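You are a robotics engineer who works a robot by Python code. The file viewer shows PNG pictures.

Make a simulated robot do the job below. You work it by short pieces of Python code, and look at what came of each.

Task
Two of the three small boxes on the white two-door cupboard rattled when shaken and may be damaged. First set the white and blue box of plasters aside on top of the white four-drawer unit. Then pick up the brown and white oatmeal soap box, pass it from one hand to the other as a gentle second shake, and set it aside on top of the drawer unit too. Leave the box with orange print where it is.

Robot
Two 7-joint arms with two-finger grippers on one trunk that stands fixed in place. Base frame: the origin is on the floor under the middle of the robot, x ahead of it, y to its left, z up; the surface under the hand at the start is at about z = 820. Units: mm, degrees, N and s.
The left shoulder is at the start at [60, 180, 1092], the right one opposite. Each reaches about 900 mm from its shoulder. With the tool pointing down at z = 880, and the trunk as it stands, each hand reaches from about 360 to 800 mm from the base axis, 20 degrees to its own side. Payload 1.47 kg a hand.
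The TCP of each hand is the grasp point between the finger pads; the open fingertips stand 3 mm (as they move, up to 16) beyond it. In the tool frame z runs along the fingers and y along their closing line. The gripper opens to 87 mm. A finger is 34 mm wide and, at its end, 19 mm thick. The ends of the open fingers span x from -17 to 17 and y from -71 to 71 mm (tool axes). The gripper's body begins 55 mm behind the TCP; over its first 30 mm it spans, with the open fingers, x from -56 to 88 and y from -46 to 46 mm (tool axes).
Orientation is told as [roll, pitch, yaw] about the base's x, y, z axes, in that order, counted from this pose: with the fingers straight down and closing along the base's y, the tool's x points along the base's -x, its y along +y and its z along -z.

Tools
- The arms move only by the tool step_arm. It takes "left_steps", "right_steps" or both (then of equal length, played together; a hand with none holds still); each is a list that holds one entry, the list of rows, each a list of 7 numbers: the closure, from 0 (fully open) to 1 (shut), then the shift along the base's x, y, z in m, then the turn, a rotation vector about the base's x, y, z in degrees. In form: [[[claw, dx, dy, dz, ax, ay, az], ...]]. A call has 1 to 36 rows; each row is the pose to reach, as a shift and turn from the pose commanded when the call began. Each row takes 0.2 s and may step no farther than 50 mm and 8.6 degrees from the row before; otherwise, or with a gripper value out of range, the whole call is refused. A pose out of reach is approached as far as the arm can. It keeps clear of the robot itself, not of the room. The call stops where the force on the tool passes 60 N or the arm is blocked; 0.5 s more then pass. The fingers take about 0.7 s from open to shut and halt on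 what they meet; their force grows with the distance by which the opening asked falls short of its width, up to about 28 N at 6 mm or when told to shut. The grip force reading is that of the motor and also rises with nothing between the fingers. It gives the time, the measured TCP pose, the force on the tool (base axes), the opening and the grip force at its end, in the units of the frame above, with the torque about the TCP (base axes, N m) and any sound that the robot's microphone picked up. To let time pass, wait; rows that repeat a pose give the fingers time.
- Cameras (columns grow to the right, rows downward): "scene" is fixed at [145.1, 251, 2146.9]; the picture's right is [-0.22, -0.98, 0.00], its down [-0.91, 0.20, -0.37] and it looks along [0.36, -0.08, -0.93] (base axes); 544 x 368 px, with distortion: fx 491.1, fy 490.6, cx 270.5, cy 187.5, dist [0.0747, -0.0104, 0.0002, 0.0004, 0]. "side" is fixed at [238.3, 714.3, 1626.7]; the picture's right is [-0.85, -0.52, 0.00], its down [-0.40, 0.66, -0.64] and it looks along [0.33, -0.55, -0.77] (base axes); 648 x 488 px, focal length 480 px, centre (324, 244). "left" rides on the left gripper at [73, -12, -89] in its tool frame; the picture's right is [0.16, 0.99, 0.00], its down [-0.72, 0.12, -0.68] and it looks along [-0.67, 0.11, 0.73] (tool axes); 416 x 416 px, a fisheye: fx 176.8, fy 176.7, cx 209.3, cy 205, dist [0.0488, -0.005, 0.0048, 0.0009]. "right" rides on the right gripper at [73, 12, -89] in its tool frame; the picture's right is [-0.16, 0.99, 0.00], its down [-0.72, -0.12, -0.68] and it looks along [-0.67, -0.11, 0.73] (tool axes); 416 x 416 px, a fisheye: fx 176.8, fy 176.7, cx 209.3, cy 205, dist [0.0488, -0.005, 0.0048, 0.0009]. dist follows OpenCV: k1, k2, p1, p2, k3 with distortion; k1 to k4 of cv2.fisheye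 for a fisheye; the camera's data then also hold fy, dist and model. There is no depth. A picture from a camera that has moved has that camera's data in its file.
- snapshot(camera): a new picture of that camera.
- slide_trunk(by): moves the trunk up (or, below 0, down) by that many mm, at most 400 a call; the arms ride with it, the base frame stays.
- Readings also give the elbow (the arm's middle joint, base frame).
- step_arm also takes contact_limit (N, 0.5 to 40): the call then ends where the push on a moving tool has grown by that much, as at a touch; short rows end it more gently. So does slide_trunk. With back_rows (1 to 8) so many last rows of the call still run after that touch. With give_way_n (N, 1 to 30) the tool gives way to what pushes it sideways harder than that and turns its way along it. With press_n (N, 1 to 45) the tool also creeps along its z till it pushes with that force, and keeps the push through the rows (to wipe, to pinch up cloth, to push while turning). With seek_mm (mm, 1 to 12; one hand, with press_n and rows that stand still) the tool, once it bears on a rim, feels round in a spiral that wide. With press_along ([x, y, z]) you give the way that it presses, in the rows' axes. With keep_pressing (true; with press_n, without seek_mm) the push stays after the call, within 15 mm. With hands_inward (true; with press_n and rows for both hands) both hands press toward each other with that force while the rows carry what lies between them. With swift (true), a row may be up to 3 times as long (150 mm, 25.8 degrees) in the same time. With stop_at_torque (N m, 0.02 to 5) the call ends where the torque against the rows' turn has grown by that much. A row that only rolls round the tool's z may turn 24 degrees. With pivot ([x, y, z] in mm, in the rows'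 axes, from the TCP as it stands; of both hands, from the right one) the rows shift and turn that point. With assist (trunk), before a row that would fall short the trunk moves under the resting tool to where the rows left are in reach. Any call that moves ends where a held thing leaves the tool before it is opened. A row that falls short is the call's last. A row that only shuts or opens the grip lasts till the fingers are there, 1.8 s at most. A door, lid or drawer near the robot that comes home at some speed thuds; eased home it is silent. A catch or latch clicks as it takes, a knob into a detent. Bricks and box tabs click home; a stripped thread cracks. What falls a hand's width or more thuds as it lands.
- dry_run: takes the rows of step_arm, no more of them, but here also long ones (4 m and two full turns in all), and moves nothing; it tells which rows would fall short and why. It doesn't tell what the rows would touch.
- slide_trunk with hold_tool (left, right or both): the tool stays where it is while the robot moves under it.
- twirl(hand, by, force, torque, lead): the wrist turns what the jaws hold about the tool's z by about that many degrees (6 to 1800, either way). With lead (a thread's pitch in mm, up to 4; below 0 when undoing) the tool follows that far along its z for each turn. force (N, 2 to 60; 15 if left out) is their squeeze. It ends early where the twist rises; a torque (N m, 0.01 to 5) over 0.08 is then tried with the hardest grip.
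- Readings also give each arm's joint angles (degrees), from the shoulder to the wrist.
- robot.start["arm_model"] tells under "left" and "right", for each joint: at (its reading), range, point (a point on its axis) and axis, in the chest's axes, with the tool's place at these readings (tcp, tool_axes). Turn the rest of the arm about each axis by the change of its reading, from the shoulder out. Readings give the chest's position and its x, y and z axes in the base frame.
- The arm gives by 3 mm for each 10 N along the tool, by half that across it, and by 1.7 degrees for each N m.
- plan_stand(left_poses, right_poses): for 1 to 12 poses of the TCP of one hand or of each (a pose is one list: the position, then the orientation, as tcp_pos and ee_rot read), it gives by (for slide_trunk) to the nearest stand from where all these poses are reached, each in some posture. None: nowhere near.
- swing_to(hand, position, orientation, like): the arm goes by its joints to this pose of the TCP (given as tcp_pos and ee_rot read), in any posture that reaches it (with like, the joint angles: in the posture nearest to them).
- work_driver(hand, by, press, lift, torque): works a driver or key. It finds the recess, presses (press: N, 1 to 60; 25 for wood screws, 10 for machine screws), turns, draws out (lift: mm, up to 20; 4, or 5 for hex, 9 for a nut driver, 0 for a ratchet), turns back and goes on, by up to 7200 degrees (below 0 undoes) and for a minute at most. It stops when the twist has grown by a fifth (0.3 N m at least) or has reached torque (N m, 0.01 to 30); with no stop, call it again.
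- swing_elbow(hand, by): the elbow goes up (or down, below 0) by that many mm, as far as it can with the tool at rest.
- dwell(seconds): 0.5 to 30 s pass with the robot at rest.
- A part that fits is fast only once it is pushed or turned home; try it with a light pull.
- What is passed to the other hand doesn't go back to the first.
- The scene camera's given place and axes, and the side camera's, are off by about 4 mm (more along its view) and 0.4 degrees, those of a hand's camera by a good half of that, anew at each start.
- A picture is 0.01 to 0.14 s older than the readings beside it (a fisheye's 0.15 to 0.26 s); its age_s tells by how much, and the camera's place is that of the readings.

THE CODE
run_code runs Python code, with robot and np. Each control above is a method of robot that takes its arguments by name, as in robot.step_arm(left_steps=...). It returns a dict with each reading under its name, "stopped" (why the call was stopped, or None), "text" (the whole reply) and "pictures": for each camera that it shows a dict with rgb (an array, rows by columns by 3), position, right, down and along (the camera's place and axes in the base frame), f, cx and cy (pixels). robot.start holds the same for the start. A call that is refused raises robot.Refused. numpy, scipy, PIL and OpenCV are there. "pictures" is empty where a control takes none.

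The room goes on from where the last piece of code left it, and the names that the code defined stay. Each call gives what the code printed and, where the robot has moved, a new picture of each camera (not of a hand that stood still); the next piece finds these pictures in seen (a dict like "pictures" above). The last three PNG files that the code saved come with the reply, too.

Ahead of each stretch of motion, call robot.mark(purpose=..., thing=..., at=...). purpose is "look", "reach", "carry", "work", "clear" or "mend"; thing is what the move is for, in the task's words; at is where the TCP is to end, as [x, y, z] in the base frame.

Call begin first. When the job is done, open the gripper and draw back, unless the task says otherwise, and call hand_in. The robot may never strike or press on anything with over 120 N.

Request:
begin()

```text
The code runs in /workdir/runs/start0.
time_s: 0.0
left_tcp_pos: [511.8, 363.9, 1134.3]
left_ee_rot: [-0.1, 0.0, 0.0]
left_ft_force: [0.3, -0.4, -0.5]
left_torque: [-0.01, -0.03, 0.02]
left_opening: 86.6
left_grip_force: 0.1
left_joint angles: [7.9, 14.7, -4.4, 91.7, -19.7, 70.4, -5.9]
left_elbow: [185.3, 316.9, 1408.4]
right_tcp_pos: [590.3, -188.8, 1113.6]
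right_ee_rot: [0.0, -0.1, -0.1]
right_ft_force: [-0.4, 0.7, 0.2]
right_torque: [0.0, 0.02, 0.01]
right_opening: 86.7
right_grip_force: 0.1
right_joint angles: [-6.8, 29.2, 0.4, 83.6, -21.3, 70.9, 14.8]
right_elbow: [270.5, -260.5, 1381.0]
trunk travel left (down, up): [-91.0, 139.0]
chest position: [30.3, 0.4, 1090.9]
chest axes: [[1.0, 0.0004, 0.0], [-0.0004, 1.0, 0.0], [0.0, 0.0, 1.0]]
at 0 s; pictures: scene, right, left, side
```

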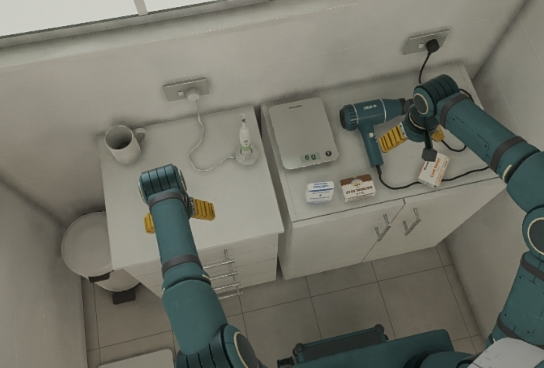

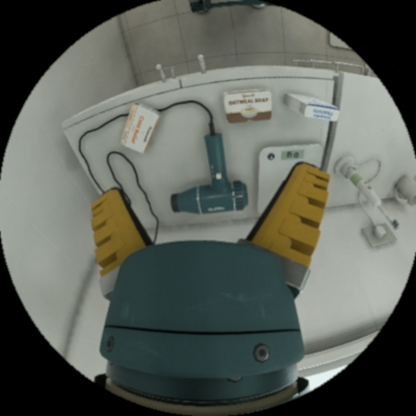

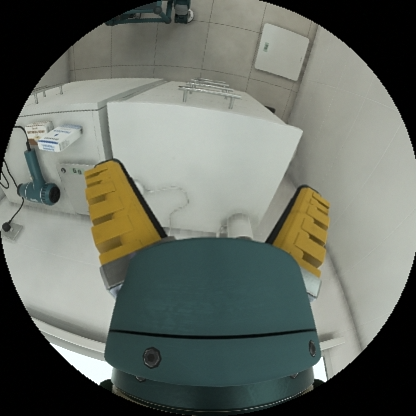

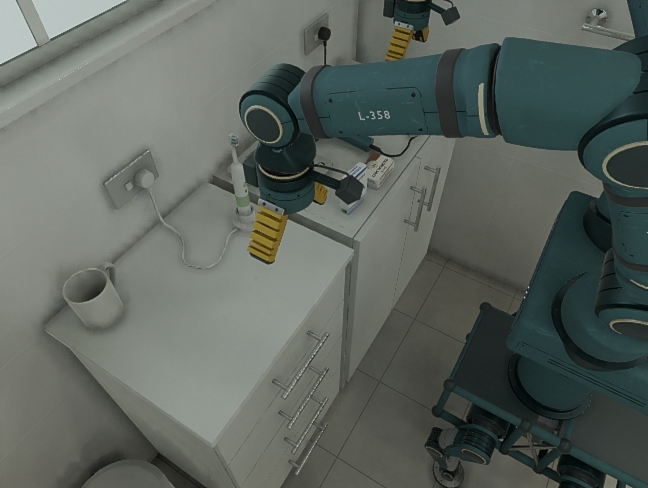

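```python
import cv2, json
from PIL import Image
S=robot.start
print(S.keys())
for k,p in S['pictures'].items():
    print(k,{a:(b if a!='rgb' else b.shape) for a,b in p.items()})
print(S['arm_model'])
def crop(p,x0,y0,x1,y1,s,fn):
    im=Image.fromarray(p['rgb'] if isinstance(p,dict) else p).crop((x0,y0,x1,y1)).resize(((x1-x0)*s,(y1-y0)*s),Image.BICUBIC)
    im.save(fn)
P0=S['pictures']
crop(P0['scene'],290,150,410,230,9,'a.png')
crop(P0['right'],210,70,350,150,8,'b.png')
crop(P0['side'],320,135,420,235,9,'c.png')
```

```text
dict_keys(['stopped', 'text', 'time_s', 'left_tcp_pos', 'left_ee_rot', 'left_ft_force', 'left_torque', 'left_opening', 'left_grip_force', 'left_joint angles', 'left_elbow', 'right_tcp_pos', 'right_ee_rot', 'right_ft_force', 'right_torque', 'right_opening', 'right_grip_force', 'right_joint angles', 'right_elbow', 'trunk travel left (down, up)', 'chest position', 'chest axes', 'pictures', 'arm_model'])
scene {'position': array([ 145.1,  251. , 2146.9]), 'right': array([-0.2177, -0.976 ,  0.    ]), 'down': array([-0.9071,  0.2024, -0.3691]), 'along': array([ 0.3602, -0.0804, -0.9294]), 'f': 491.1, 'cx': 270.5, 'cy': 187.5, 'fy': 490.6, 'dist': array([ 0.0747, -0.0104,  0.0002,  0.0004,  0.    ]), 'model': 'radial', 'age_s': 0.07, 'rgb': (368, 544, 3)}
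right {'position': array([ 517.3, -176.3, 1202.2]), 'right': array([0.1575, 0.9875, 0.0013]), 'down': array([ 0.7232, -0.1162,  0.6807]), 'along': array([ 0.6724, -0.1063, -0.7326]), 'f': 176.8, 'cx': 209.3, 'cy': 205.0, 'fy': 176.7, 'dist': array([ 0.0488, -0.005 ,  0.0048,  0.0009]), 'model': 'fisheye', 'age_s': 0.202, 'rgb': (416, 416, 3)}
left {'position': array([ 437.4,  351.6, 1224.1]), 'right': array([-1.579e-01,  9.874e-01, -1.000e-04]), 'down': array([0.7245, 0.1159, 0.6794]), 'along': array([ 0.6709,  0.1071, -0.7337]), 'f': 176.8, 'cx': 209.3, 'cy': 205.0, 'fy': 176.7, 'dist': array([ 0.0488, -0.005 ,  0.0048,  0.0009]), 'model': 'fisheye', 'age_s': 0.202, 'rgb': (416, 416, 3)}
side {'position': array([ 238.3,  714.3, 1626.7]), 'right': array([-0.854 , -0.5203,  0.    ]), 'down': array([-0.4002,  0.6568, -0.6392]), 'along': array([ 0.3326, -0.5458, -0.7691]), 'f': 480.3, 'cx': 324.0, 'cy': 244.0, 'age_s': 0.083, 'rgb': (488, 648, 3)}
{'left': {'at': [7.92, 14.67, -4.36, 91.73, -19.67, 70.4, -5.95], 'range': [[-129.0, 129.0], [-84.0, 118.0], [-147.0, 147.0], [2.0, 147.0], [-164.0, 164.0], [-115.0, 115.0], [-172.0, 172.0]], 'point': [[30.0, 122.9, -155.6], [30.0, 179.7, 0.0], [57.4, 219.5, 97.9], [156.8, 316.5, 314.9], [268.0, 340.8, 312.1], [482.1, 363.2, 235.4], [482.1, 363.2, 165.4]], 'axis': [[0.0, 0.3429, 0.9394], [-0.1378, 0.9304, -0.3396], [-0.2508, -0.3645, -0.8968], [-0.2102, 0.9248, -0.3171], [-0.937, -0.0979, 0.3355], [-0.104, 0.9946, 0.0001], [0.0, -0.0001, 1.0]], 'slides': [False, False, False, False, False, False, False], 'tcp': [482.0, 363.2, 43.0], 'tool_axes': [[-1.0, -0.0004, 0.0], [-0.0004, 1.0, 0.0001], [0.0, 0.0001, -1.0]]}, 'right': {'at': [-6.75, 29.2, 0.39, 83.64, -21.31, 70.94, 14.8], 'range': [[-129.0, 129.0], [-84.0, 118.0], [-147.0, 147.0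], [2.0, 147.0], [-164.0, 164.0], [-115.0, 115.0], [-172.0, 172.0]], 'point': [[30.0, -122.9, -155.6], [30.0, -179.7, 0.0], [82.9, -206.5, 91.7], [238.9, -258.9, 289.9], [351.6, -243.3, 288.0], [560.6, -188.2, 213.7], [560.7, -188.1, 143.7]], 'axis': [[0.0, 0.3429, -0.9394], [-0.1176, 0.9329, 0.3405], [0.4845, -0.2454, 0.8397], [-0.1234, 0.9311, 0.3434], [0.9144, 0.2411, -0.3252], [-0.2551, 0.9669, -0.0003], [0.0016, 0.0001, -1.0]], 'slides': [False, False, False, False, False, False, False], 'tcp': [560.9, -188.1, 21.3], 'tool_axes': [[-1.0, 0.0004, -0.0016], [0.0004, 1.0, 0.0001], [0.0016, 0.0001, -1.0]]}}
at 0 s; pictures: a.png, b.png, c.png
```

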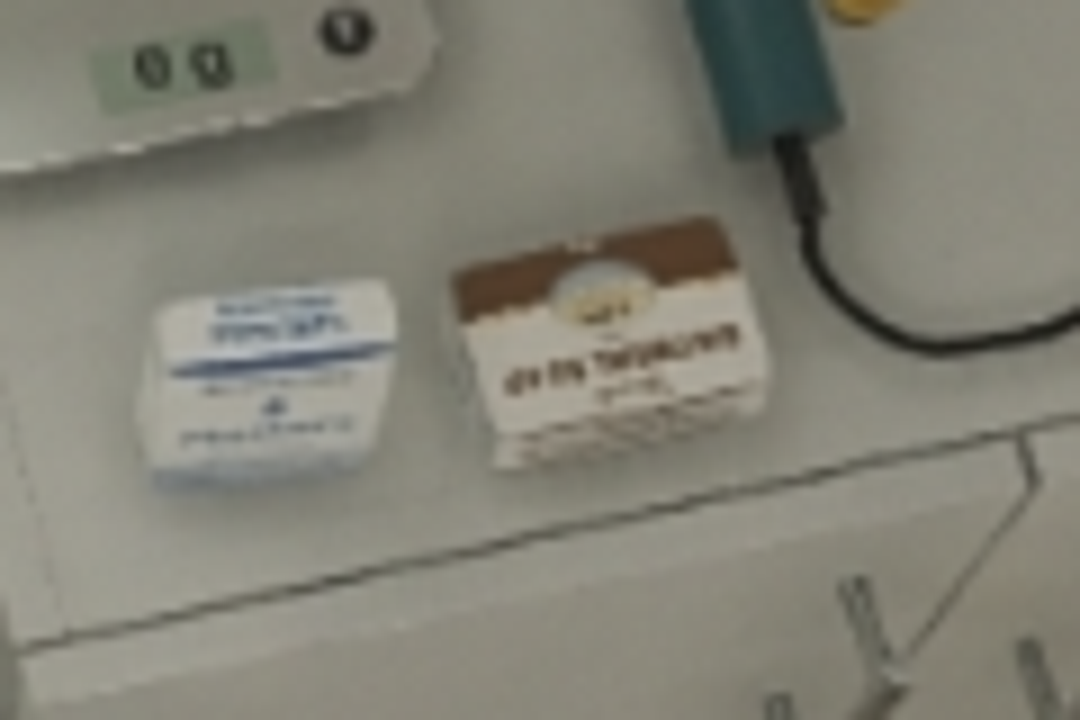

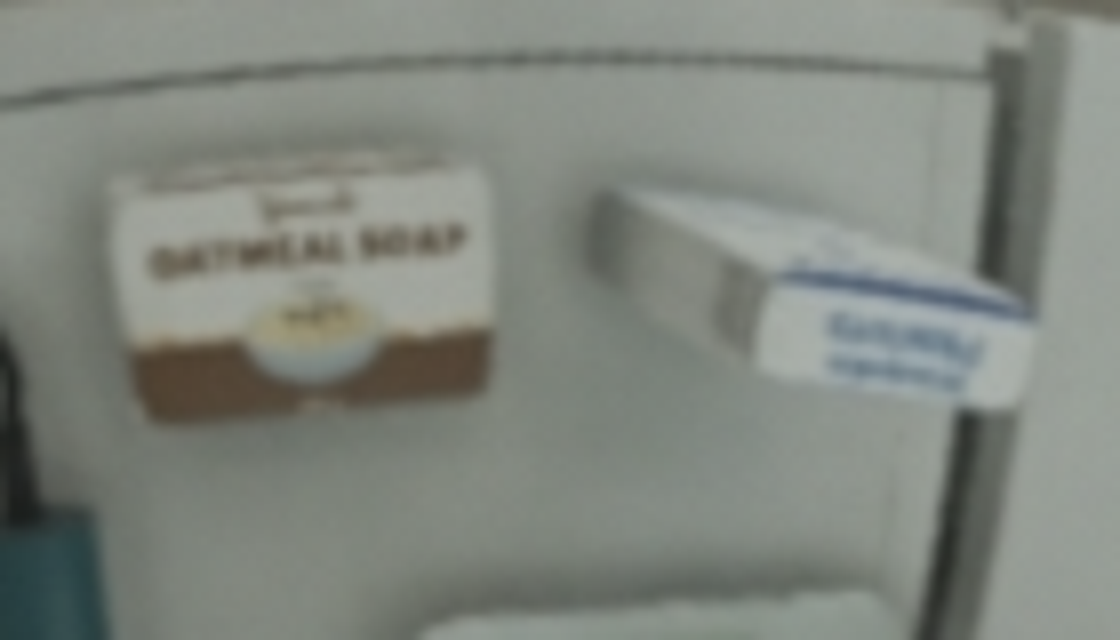

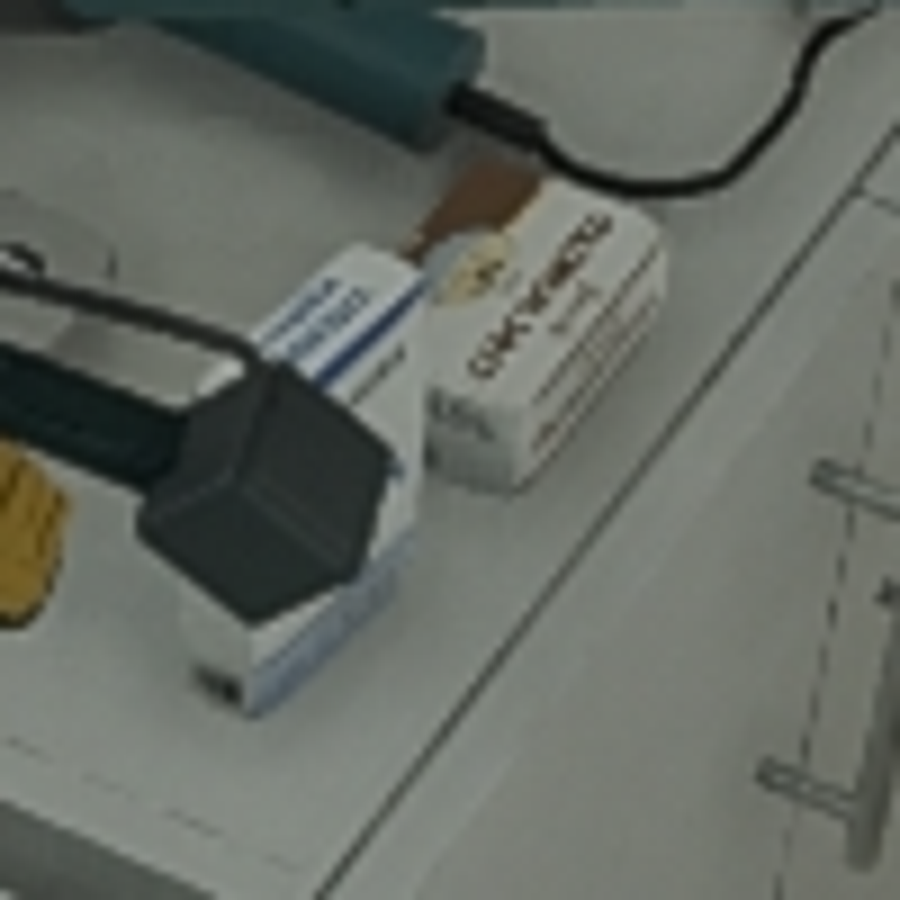

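```python
from scipy.spatial.transform import Rotation as R
from scipy.optimize import least_squares
def KM(p): return np.array([[p['f'],0,p['cx']],[0,p.get('fy',p['f']),p['cy']],[0,0,1.]])
def RM(p): return np.array([p['right'],p['down'],p['along']])
def ray(p,uv):
    a=np.array(uv,float).reshape(1,1,2)
    if p.get('model')=='fisheye':
        m=np.array([(uv[0]-p['cx'])/p['f'],(uv[1]-p['cy'])/p['fy']]); td=np.linalg.norm(m); k=p['dist']; t=td
        for i in range(30): t=td/(1+k[0]*t**2+k[1]*t**4+k[2]*t**6+k[3]*t**8)
        d=np.r_[m/td*np.sin(t),np.cos(t)]
    else:
        n=cv2.undistortPoints(a,KM(p),np.array(p.get('dist',np.zeros(5)),float)).ravel(); d=np.r_[n,1]
    d=RM(p).T@d
    return np.array(p['position'],float),d/np.linalg.norm(d)
def proj(p,X):
    X=np.atleast_2d(X).astype(float); c=(X-p['position'])@RM(p).T
    if p.get('model')=='fisheye':
        r=np.hypot(c[:,0],c[:,1]); t=np.arctan2(r,c[:,2]); k=p['dist']
        td=t*(1+k[0]*t**2+k[1]*t**4+k[2]*t**6+k[3]*t**8)
        return np.c_[p['cx']+p['f']*td*c[:,0]/r,p['cy']+p['fy']*td*c[:,1]/r]
    return cv2.projectPoints(c,np.zeros(3),np.zeros(3),KM(p),np.array(p.get('dist',np.zeros(5)),float))[0].reshape(-1,2)
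def onz(p,uv,z):
    o,d=ray(p,uv); return o+d*(z-o[2])/d[2]
def tri(obs):
    A=np.zeros((3,3));b=np.zeros(3)
    rs=[ray(p,uv) for p,uv in obs]
    for o,d in rs:
        M=np.eye(3)-np.outer(d,d);A+=M;b+=M@o
    X=np.linalg.solve(A,b)
    return X.round(1),[round(float(np.linalg.norm(np.cross(X-o,d))),1) for o,d in rs]
def cp(x0,y0,s): return lambda u,v:(x0+(u+.5)/s-.5,y0+(v+.5)/s-.5)
sc=cp(290,150,9); rr=cp(210,70,8); sd=cp(320,135,9)
Sc,Ri,Si,Le=P0['scene'],P0['right'],P0['side'],P0['left']
print('pl top near right',tri([(Sc,sc(397,346)),(Ri,rr(778,272)),(Si,sd(428,277))]))
print('pl top far right',tri([(Sc,sc(391,279)),(Ri,rr(757,370)),(Si,sd(356,240))]))
print('pl top near left',tri([(Sc,sc(167,373)),(Ri,rr(1038,314))]))
print('pl top far left',tri([(Sc,sc(158,304)),(Ri,rr(1015,410))]))
print('pl bot near left',tri([(Sc,sc(155,492)),(Si,sd(253,717))]))
print('pl bot near right',tri([(Sc,sc(362,471)),(Si,sd(398,588)),(Ri,rr(605,187))]))
print('soap top far right',tri([(Sc,sc(722,211)),(Ri,rr(145,425)),(Si,sd(487,152))]))
print('soap top far left',tri([(Sc,sc(449,271)),(Ri,rr(490,393))]))
print('soap top near left',tri([(Sc,sc(490,438)),(Ri,rr(490,168)),(Si,sd(525,412))]))
print('soap top near right',tri([(Sc,sc(770,372)),(Ri,rr(108,193)),(Si,sd(665,232))]))
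print('soap bot near left',tri([(Sc,sc(497,472)),(Si,sd(517,492))]))
crop(Le,10,105,110,175,9,'a.png')
crop(Sc,80,80,320,300,4,'b.png')
crop(Si,30,120,400,460,3,'c.png')
```

```text
pl top near right (array([580.1, -24.4, 921.9]), [4.8, 2.6, 3.1])
pl top far right (array([601.5, -27.8, 921.8]), [4.3, 2.4, 2.7])
pl top near left (array([590.5,  47.4, 912.1]), [1.1, 1.1])
pl top far left (array([613.1,  44.6, 912.4]), [0.6, 0.6])
pl bot near left (array([581.9,  47.9, 832.6]), [0.3, 0.3])
pl bot near right (array([578.9, -23.2, 817.7]), [2.6, 1.6, 1.4])
soap top far right (array([ 625.4, -152.9,  852.9]), [6.0, 3.4, 3.2])
soap top far left (array([632.3, -62.3, 834.3]), [1.8, 1.8])
soap top near left (array([568.1, -62.8, 852. ]), [7.8, 4.3, 4.6])
soap top near right (array([ 569.6, -153.5,  848.4]), [7.2, 5.1, 2.4])
soap bot near left (array([563.6, -58.9, 833.1]), [1.4, 1.4])
at 0 s; pictures: a.png, b.png, c.png
```

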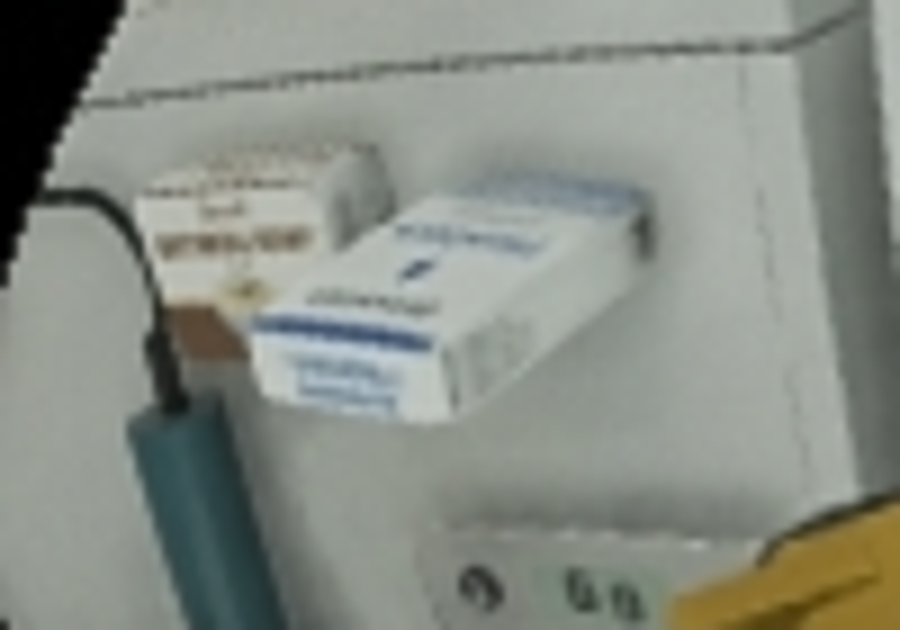

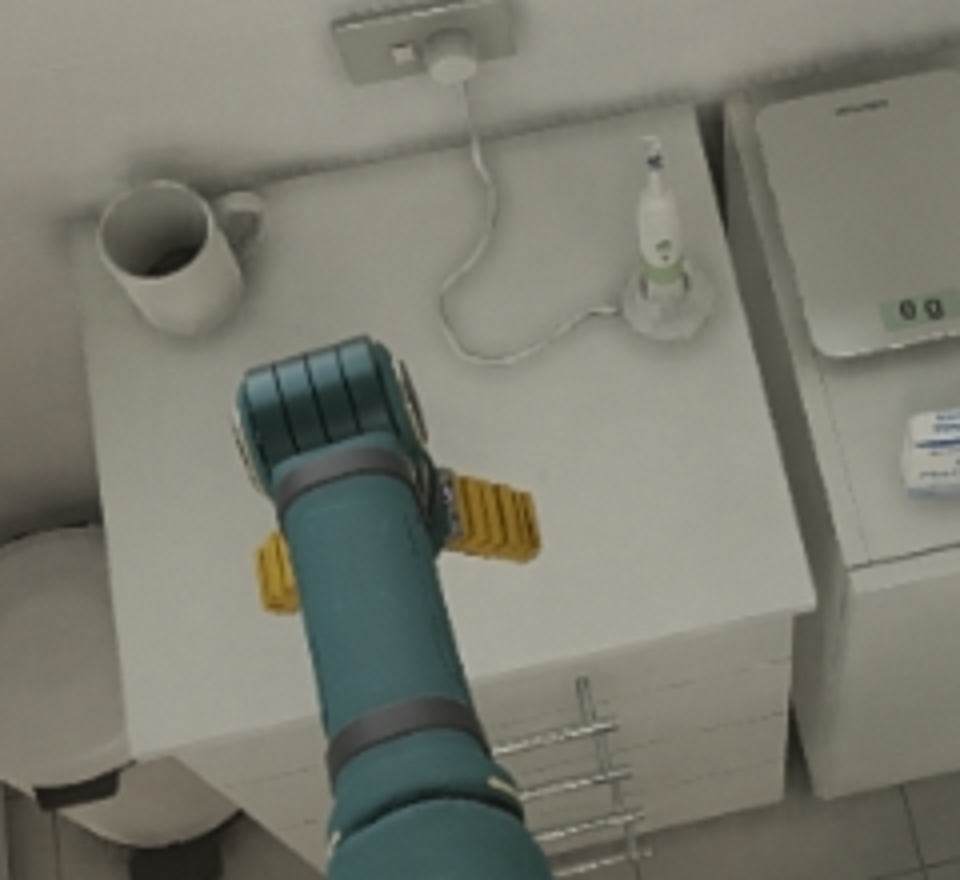

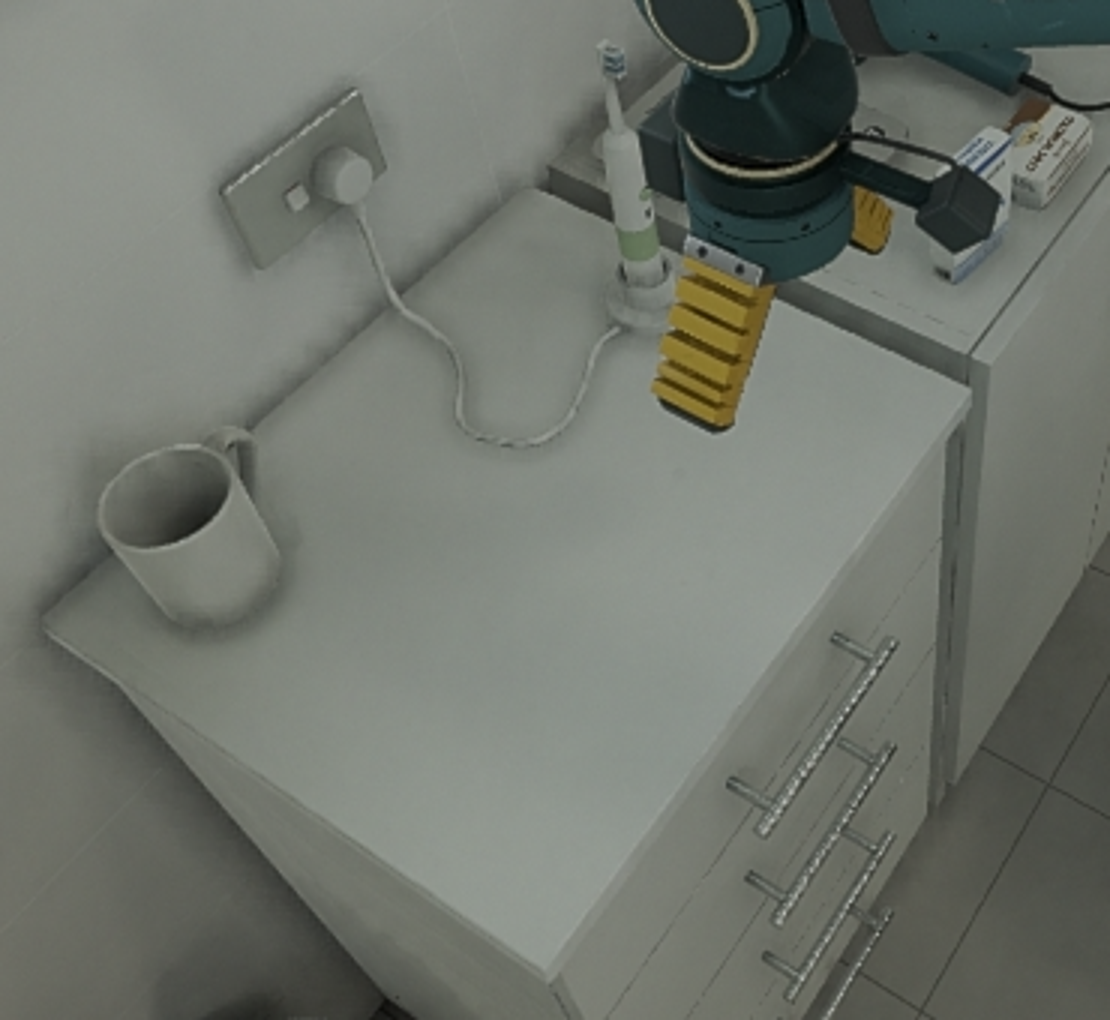

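```python
le=cp(10,105,9)
print('pl top near right',tri([(Le,le(250,320)),(Ri,rr(778,272))]))
print('pl top far right',tri([(Le,le(262,400)),(Ri,rr(757,370))]))
print('pl top near left',tri([(Le,le(438,342)),(Ri,rr(1038,314))]))
print('pl top far left',tri([(Le,le(450,422)),(Ri,rr(1015,410))]))
print('pl bot near left',tri([(Le,le(645,182)),(Sc,sc(155,492)),(Si,sd(253,717))]))
print('pl bot near right',tri([(Le,le(490,167)),(Ri,rr(605,187))]))
print('soap top near left',tri([(Le,le(322,186)),(Ri,rr(490,168))]))
print('soap top near right',tri([(Le,le(132,198)),(Ri,rr(108,193))]))
# denoise via averaging of snapshots
def avg(cam,n=6):
    ps=[robot.snapshot(camera=cam)['pictures'][cam] for i in range(n)]
    p=dict(ps[-1]); p['rgb']=np.mean([q['rgb'].astype(float) for q in ps],0).astype(np.uint8); return p
crop(Le,0,50,320,260,4,'a.png')
crop(Ri,170,40,416,260,5,'b.png')
crop(Sc,230,60,510,290,4,'c.png')
```

```text
pl top near right (array([578.6, -26.6, 920. ]), [1.4, 1.4])
pl top far right (array([600.3, -30.5, 921.6]), [0.5, 0.5])
pl top near left (array([586. ,  40.7, 919.6]), [1.5, 1.5])
pl top far left (array([608.1,  37.6, 920.5]), [1.6, 1.6])
pl bot near left (array([579.8,  48.1, 832.6]), [3.9, 2.2, 1.7])
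pl bot near right (array([577.3, -24.1, 815.2]), [1.9, 1.9])
soap top near left (array([568.1, -65.7, 846.6]), [0.6, 0.6])
soap top near right (array([ 566.4, -157.8,  847.4]), [0.5, 0.5])
at 0 s; pictures: a.png, b.png, c.png
```

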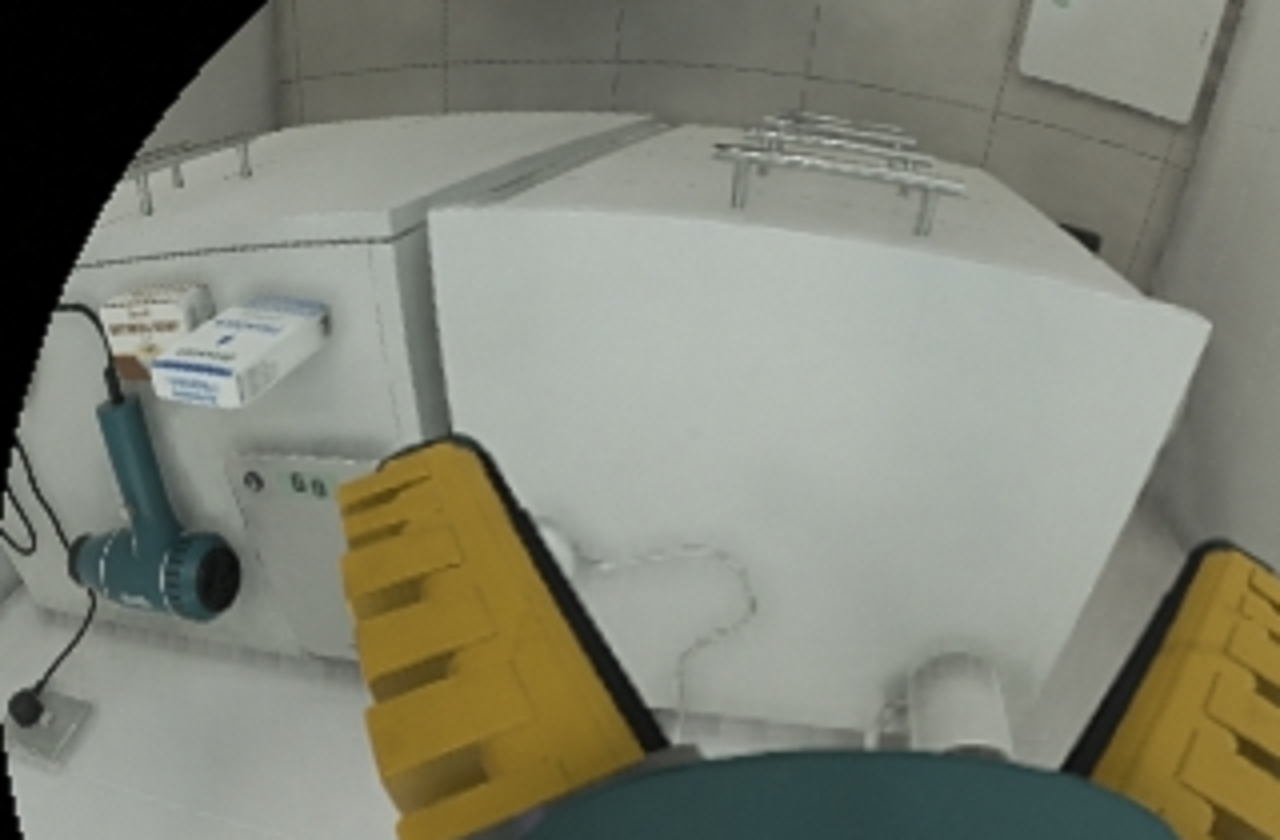

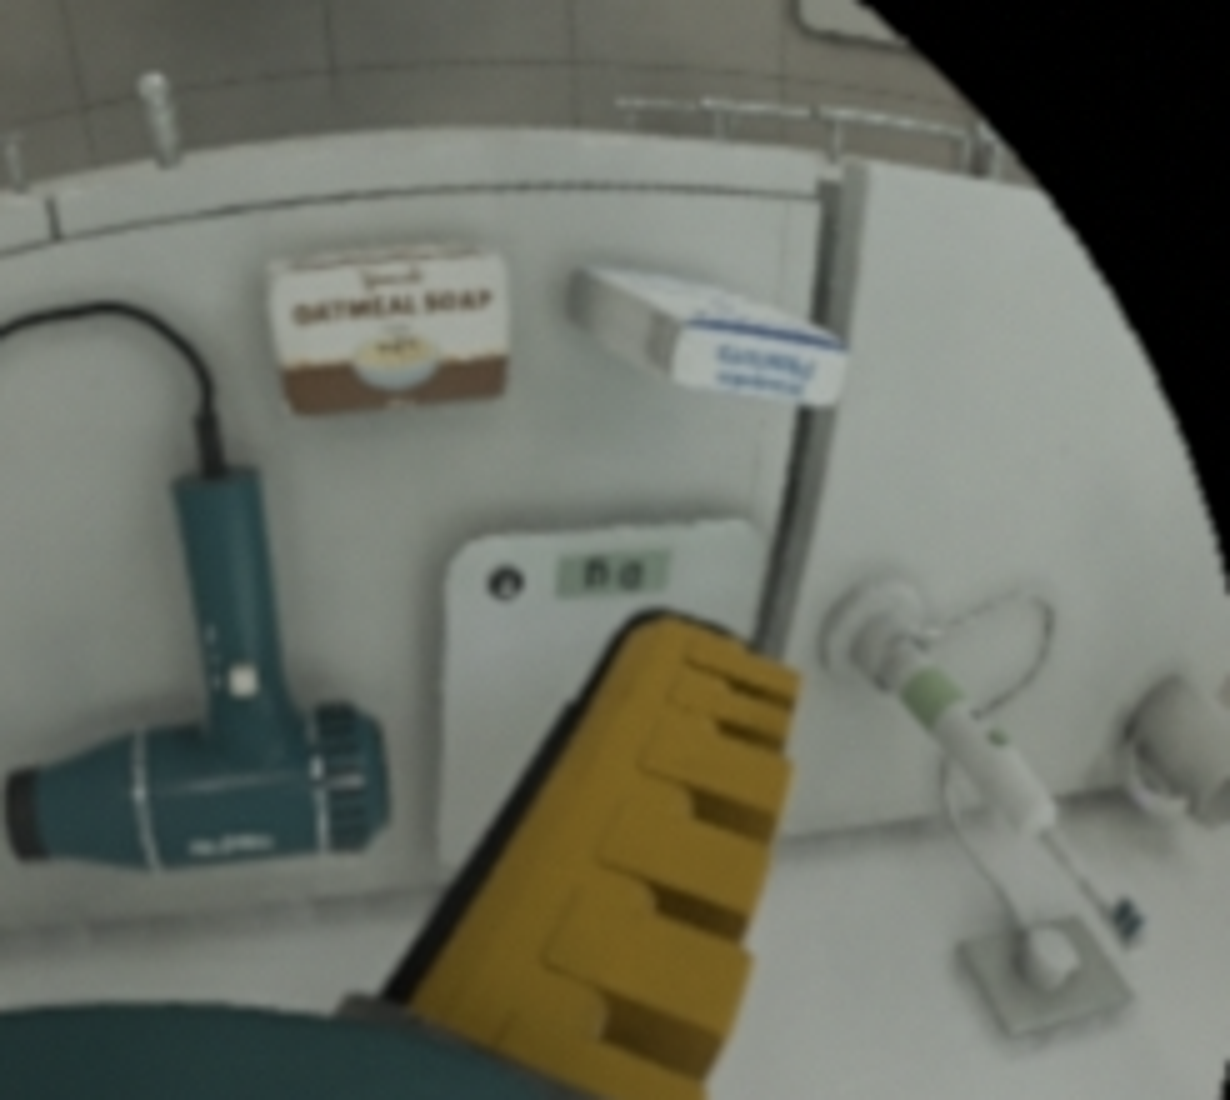

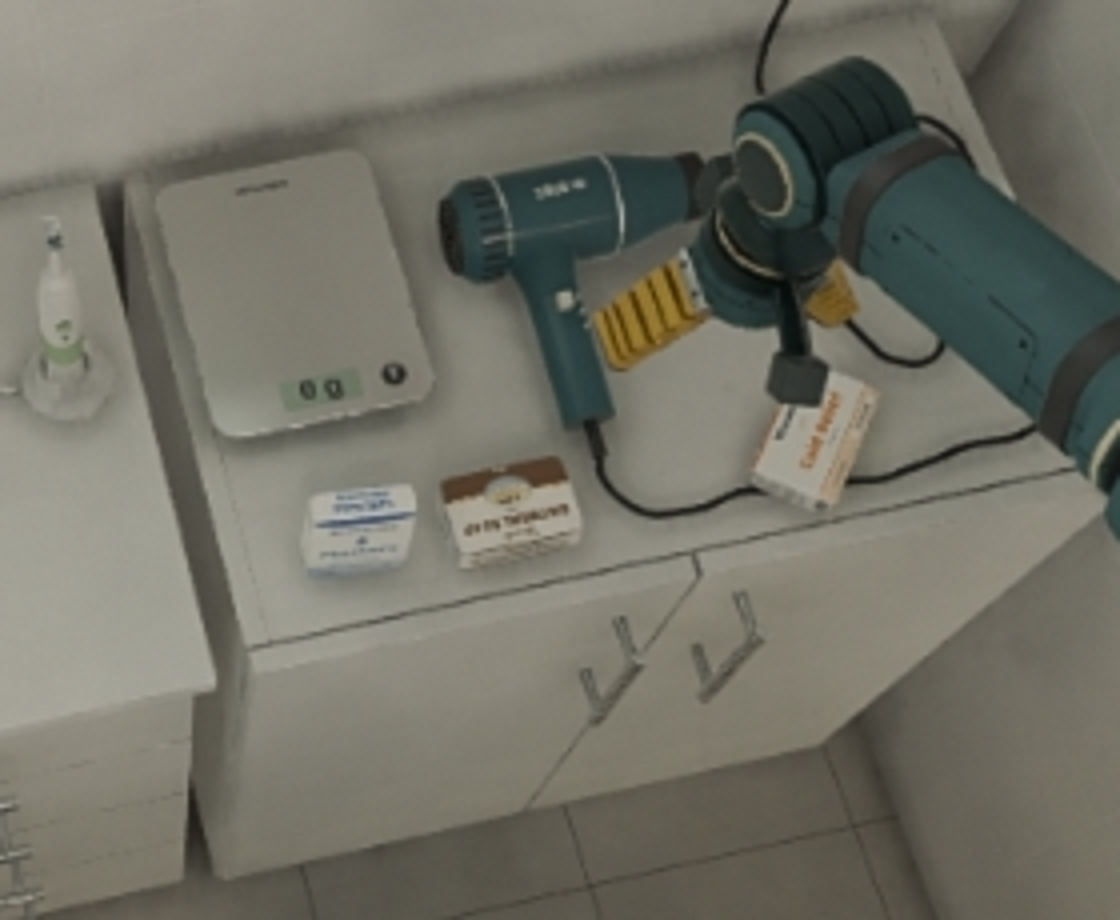

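```python
l2=cp(0,50,4); r2=cp(170,40,5); s2=cp(230,60,4); s3=cp(80,80,4); d2=cp(30,120,3)
F={
'pl_tnr':{'scene':sc(397,346),'right':rr(778,272),'side':sd(428,277),'left':le(250,320)},
'pl_tfr':{'scene':sc(391,279),'right':rr(757,370),'side':sd(356,240),'left':le(262,400)},
'pl_tnl':{'scene':sc(167,373),'right':rr(1038,314),'left':le(438,342)},
'pl_tfl':{'scene':sc(158,304),'right':rr(1015,410),'left':le(450,422)},
'pl_bnl':{'scene':sc(155,492),'side':sd(253,717),'left':le(645,182)},
'pl_bnr':{'scene':sc(362,471),'side':sd(398,588),'right':rr(605,187),'left':le(490,167)},
'so_tfr':{'scene':sc(722,211),'right':rr(145,425),'side':sd(487,152)},
'so_tfl':{'scene':sc(449,271),'right':rr(490,393)},
'so_tnl':{'scene':sc(490,438),'right':rr(490,168),'side':sd(525,412),'left':le(322,186)},
'so_tnr':{'scene':sc(770,372),'right':rr(108,193),'side':sd(665,232),'left':le(132,198)},
'so_bnl':{'scene':sc(497,472),'side':sd(517,492),'left':le(375,143)},
'so_logo':{'scene':sc(606,316),'right':rr(314,315),'side':sd(486,272),'left':le(248,292)},
'scale_btn':{'scene':sc(347,32),'right':r2(506,583),'left':l2(253,482)},
'cup_seam_l':{'scene':s2(247,650),'right':r2(820,197),'left':l2(392,239),'side':d2(971,354)},
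'cup_seam_mid':{'scene':sc(1023,434),'right':r2(57,238),'side':sd(855,186)},
'dr_nr':{'scene':s2(215,686),'right':r2(866,167),'left':l2(428,210),'side':d2(970,392)},
'dr_nl':{'scene':s3(133,757),'left':l2(1212,322),'side':d2(548,970)},
'dr_fr':{'scene':s3(694,101),'side':d2(532,188)},
'brush':{'scene':s3(654,159),'right':r2(1127,919),'side':d2(612,60)},
'dryer_cord':{'scene':sc(788,137),'right':r2(213,472),'side':sd(452,96),'left':le(177,408)},
'dryer_btn':{'scene':s2(566,298),'right':r2(243,681)},
'cable':{'scene':s3(468,358),'left':l2(716,548),'side':d2(510,446)},
}
del F['cable']
cams=['scene','side','left','right']; names=list(F)
def adj(p,v):
    q=dict(p); r=R.from_rotvec(np.radians(v[3:])).as_matrix()
    q['position']=p['position']+v[:3]
    for a in('right','down','along'): q[a]=r@p[a]
    return q
X0=np.array([tri([(P0[c],uv) for c,uv in F[n].items()])[0] for n in names])
def res(x):
    cs={c:adj(P0[c],x[6*i:6*i+6]) for i,c in enumerate(cams)}; X=x[24:].reshape(-1,3); r=[]
    for n,Xn in zip(names,X):
        for c,uv in F[n].items(): r+=list((proj(cs[c],Xn)[0]-uv)/0.5)
    for i,c in enumerate(cams):
        s=(3,.3) if i<2 else (1.5,.17)
        r+=list(x[6*i:6*i+3]/s[0])+list(x[6*i+3:6*i+6]/s[1])
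    return np.array(r)
sol=least_squares(res,np.r_[np.zeros(24),X0.ravel()],loss='soft_l1')
print(sol.cost, sol.x[:24].reshape(4,6).round(2))
for n,X in zip(names,sol.x[24:].reshape(-1,3)): print(n,X.round(1))
CORR={c:sol.x[6*i:6*i+6] for i,c in enumerate(cams)}
C0={c:adj(P0[c],CORR[c]) for c in cams}
```

```text
21.82007856227867 [[ 0.35 -0.84  0.68 -0.12  0.07 -0.52]
 [-0.96  0.33 -0.29  0.07 -0.03 -0.03]
 [ 0.78 -0.18  0.12 -0.04 -0.06 -0.01]
 [-0.59  0.3  -0.21 -0.    0.04  0.2 ]]
pl_tnr [578.2 -26.7 921.3]
pl_tfr [599.6 -30.1 922. ]
pl_tnl [585.6  41.1 920.4]
pl_tfl [607.6  38.1 921.3]
pl_bnl [583.7  38.4 819.9]
pl_bnr [577.2 -24.3 816.6]
so_tfr [ 623.8 -155.7  851.1]
so_tfl [624.6 -66.7 849.4]
so_tnl [567.  -65.8 849.6]
so_tnr [ 567.3 -156.8  846.7]
so_bnl [566.1 -69.9 818.4]
so_logo [ 600.3 -111.2  850.1]
scale_btn [719.2 -60.9 837. ]
cup_seam_l [541.6  93.8 818.1]
cup_seam_mid [ 542.6 -237.5  814.7]
dr_nr [525.2 121.2 813.8]
dr_nl [521.9 596.6 822.2]
dr_fr [943.2 116.4 808.5]
brush [ 768.2  174.2 1048.6]
dryer_cord [ 650.3 -190.   835.1]
dryer_btn [ 732.8 -189.4  874.9]
at 0 s; pictures: none, as the robot has not moved
```

```python
R0=np.diag([-1.,1,-1])
def Rtool(rpy): return R.from_euler('xyz',rpy,degrees=True).as_matrix()@R0
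def totool(X,pos,rpy): return Rtool(rpy).T@(np.array(X)-pos)
def ontoolx(p,uv,pos,rpy,x):
    o,d=ray(p,uv); o=totool(o,pos,rpy); d=Rtool(rpy).T@d
    return (o+d*(x-o[0])/d[0]).round(1)
lp,lr=np.array(S['left_tcp_pos']),S['left_ee_rot']
for uv in [(668,745),(600,630),(530,515),(485,450),(455,433),(385,462),(338,490),(345,565),(368,710),(400,825),(1065,770),(1195,555),(1220,540)]:
    print(uv,ontoolx(Le,l2(*uv),lp,lr,17))
crop(Si,225,55,385,275,5,'a.png')
crop(Si,370,0,480,70,9,'b.png')
crop(Le,60,140,360,416,4,'c.png')
```

```text
(668, 745) [ 17.  -20.4 -47.9]
(600, 630) [ 17.  -30.8 -33.1]
(530, 515) [ 17.  -46.2 -12.7]
(485, 450) [ 17.  -59.7   3.3]
(455, 433) [ 17.  -67.2   7.9]
(385, 462) [ 17.  -75.1  -2.4]
(338, 490) [ 17.  -78.9 -10.9]
(345, 565) [ 17.  -67.9 -27.2]
(368, 710) [ 17. -53. -49.]
(400, 825) [ 17.  -43.9 -61.3]
(1065, 770) [ 17.   21.8 -46.6]
(1195, 555) [17.  58.9  0.3]
(1220, 540) [17.  67.6  6.9]
at 0 s; pictures: a.png, b.png, c.png
```

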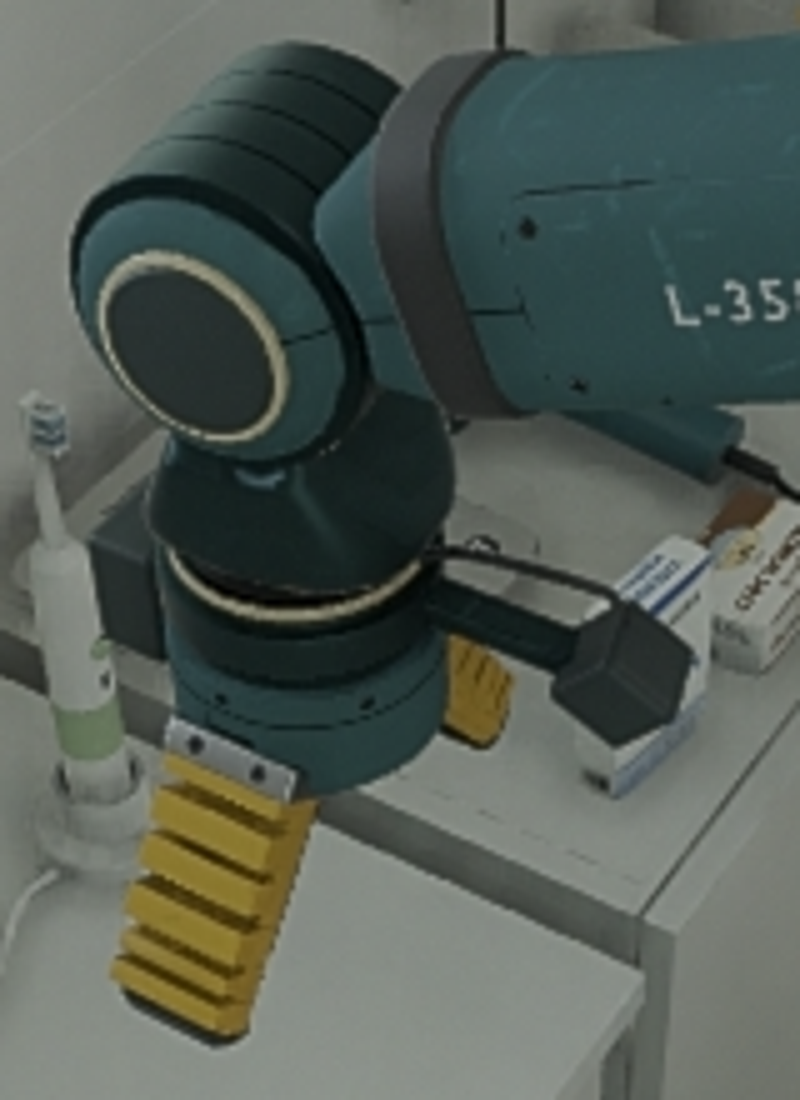

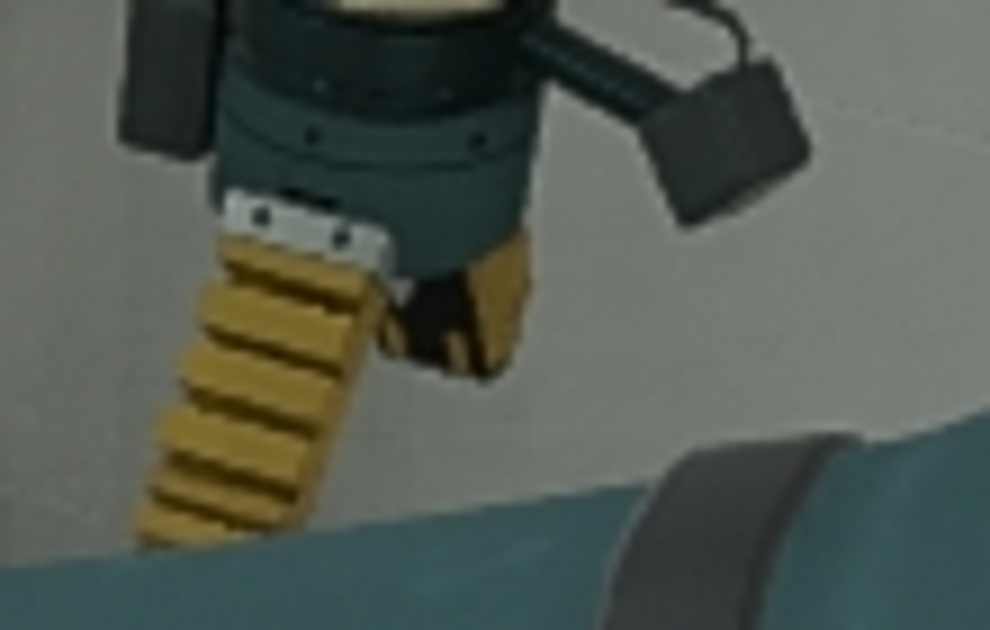

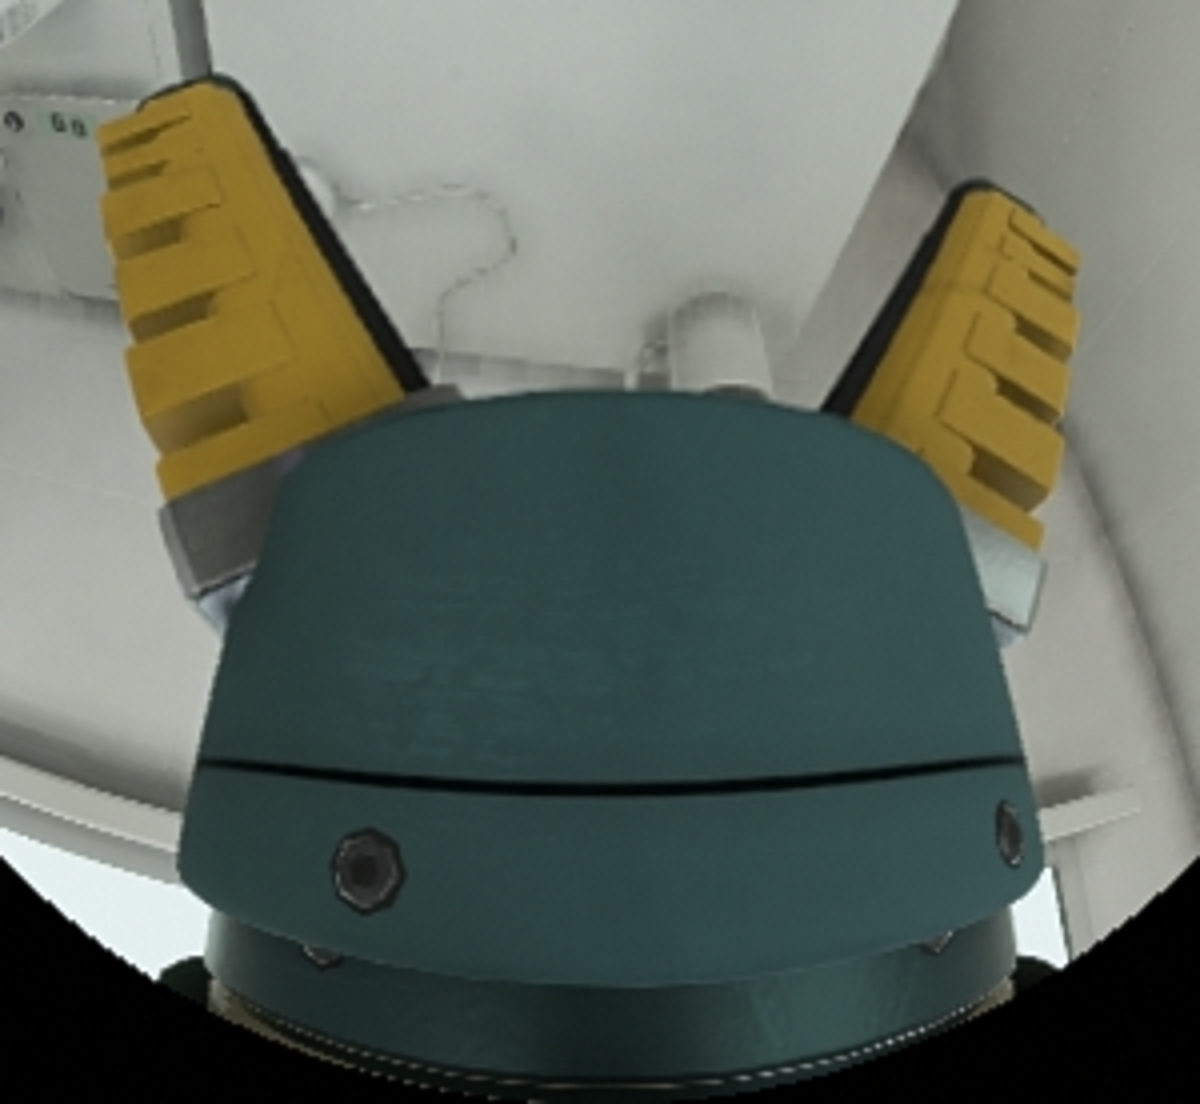

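```python
from scipy.interpolate import CubicSpline
def E(r,p,y): return R.from_euler('xyz',[r,p,y],degrees=True)
CMD={h:dict(p=np.array(S[h+'_tcp_pos'],float),r=E(*S[h+'_ee_rot']),c=0.0) for h in('left','right')}
LAST=S
def bez(pts,s):
    pts=[np.array(p,float) for p in pts]
    while len(pts)>1: pts=[a*(1-s)+b*s for a,b in zip(pts[:-1],pts[1:])]
    return pts[0]
def ease(t,a=0.25):
    v=1/(1-a)
    return v*t*t/(2*a) if t<a else (1-v*(1-t)**2/(2*a) if t>1-a else v*(t-a/2))
def sub(t,w): return float(np.clip((t-w[0])/(w[1]-w[0]),0,1))
def plan(h,p,r=None,c=None,via=(),n=None,rw=(0,1),cw=(0,1),vmax=40,wmax=7.8,st=None):
    s=st or CMD[h]; r=s['r'] if r is None else r; c=s['c'] if c is None else c
    rv=(r*s['r'].inv()).as_rotvec(degrees=True)
    us=np.linspace(0,1,200); B=np.array([bez([s['p'],*via,p],u) for u in us]); L=np.r_[0,np.cumsum(np.linalg.norm(np.diff(B,axis=0),axis=1))]
    for m in ([n] if n else range(2,37)):
        rows=[]
        for i in range(1,m+1):
            t=i/m; l=ease(t)*L[-1]
            q=np.array([np.interp(l,L,B[:,k]) for k in range(3)]) if L[-1]>1e-6 else s['p']
            rows.append([s['c']+(c-s['c'])*sub(t,cw),*((q-s['p'])/1000),*(rv*ease(sub(t,rw)))])
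        a=np.vstack([np.zeros(7),rows]); d=np.diff(a,axis=0)
        if np.linalg.norm(d[:,1:4],axis=1).max()*1000<=vmax and np.linalg.norm(d[:,4:],axis=1).max()<=wmax: break
    return [[float(x) for x in r_] for r_ in rows]
def go(left=None,right=None,**kw):
    global LAST
    a={}
    if left is not None: a['left_steps']=[left]
    if right is not None: a['right_steps']=[right]
    o=robot.step_arm(**a,**kw); LAST=o
    for h,rows in(('left',left),('right',right)):
        if rows is None: continue
        if o['stopped']: CMD[h].update(p=np.array(o[h+'_tcp_pos'],float),r=E(*o[h+'_ee_rot']))
        else:
            e=rows[-1]; CMD[h].update(p=CMD[h]['p']+np.array(e[1:4])*1000,r=R.from_rotvec(e[4:],degrees=True)*CMD[h]['r'],c=e[0])
    print(o['text']); return o
rows=plan('left',[592.8,5.6,975],E(0,0,-96.5),0.35,via=[[585,30,1120]])
print(len(rows)); print(robot.dry_run(left_steps=[rows])['text'])
print('handle',tri([(C0['scene'],s3(617,727)),(C0['left'],l2(714,149)),(C0['side'],d2(893,640))]),tri([(C0['left'],l2(965,189)),(C0['side'],d2(760,833))]))
print(robot.plan_stand(left_poses=[[560,215,840,0,-89,0],[620,380,905,0,0,-90],[440,50,1000,0,-89,-45]],right_poses=[[596,-118,845,0,0,90],[470,20,1000,0,0,135]])['text'])
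```

```text
17
every row is in reach
handle (array([495.1, 276.7, 715.1]), [2.0, 0.6, 1.6]) (array([495.3, 445.2, 723.8]), [0.1, 0.1])
by: 100.0
at 0 s; pictures: scene, side
```

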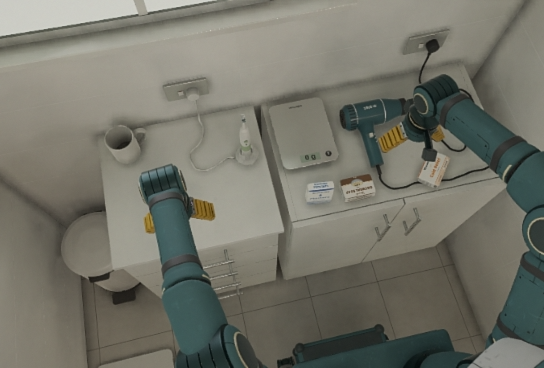

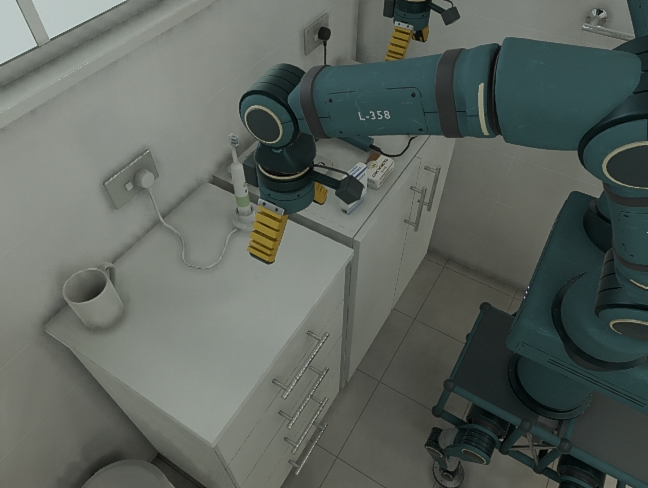

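```python
for pose in [[560,215,840,0,-89,0],[560,215,840,0,-89,-20],[560,260,840,0,-89,-30],[560,520,840,0,-89,0],[560,360,840,0,-89,0],[620,380,905,0,0,-90],[440,50,1000,0,-89,-45],[500,50,1000,0,-89,-45],[500,50,1000,0,-89,-60],[540,50,1000,0,-89,-30],[560,20,1000,0,-89,-90]]:
    print(pose,robot.plan_stand(left_poses=[pose])['text'])
for pose in [[596,-118,845,0,0,90],[596,-118,845,0,0,-90],[470,20,1000,0,0,135],[530,20,1000,0,0,-45],[560,20,1000,0,0,-30]]:
    print(pose,robot.plan_stand(right_poses=[pose])['text'])
```

```text
[560, 215, 840, 0, -89, 0] by: 0.0
[560, 215, 840, 0, -89, -20] by: 0.0
[560, 260, 840, 0, -89, -30] by: 0.0
[560, 520, 840, 0, -89, 0] by: 0.0
[560, 360, 840, 0, -89, 0] by: 0.0
[620, 380, 905, 0, 0, -90] by: 0.0
[440, 50, 1000, 0, -89, -45] by: 100.0
[500, 50, 1000, 0, -89, -45] by: 0.0
[500, 50, 1000, 0, -89, -60] by: 0.0
[540, 50, 1000, 0, -89, -30] by: 0.0
[560, 20, 1000, 0, -89, -90] by: 0.0
[596, -118, 845, 0, 0, 90] by: 0.0
[596, -118, 845, 0, 0, -90] by: 0.0
[470, 20, 1000, 0, 0, 135] by: 0.0
[530, 20, 1000, 0, 0, -45] by: 0.0
[560, 20, 1000, 0, 0, -30] by: 0.0
at 0 s; pictures: scene, side
```

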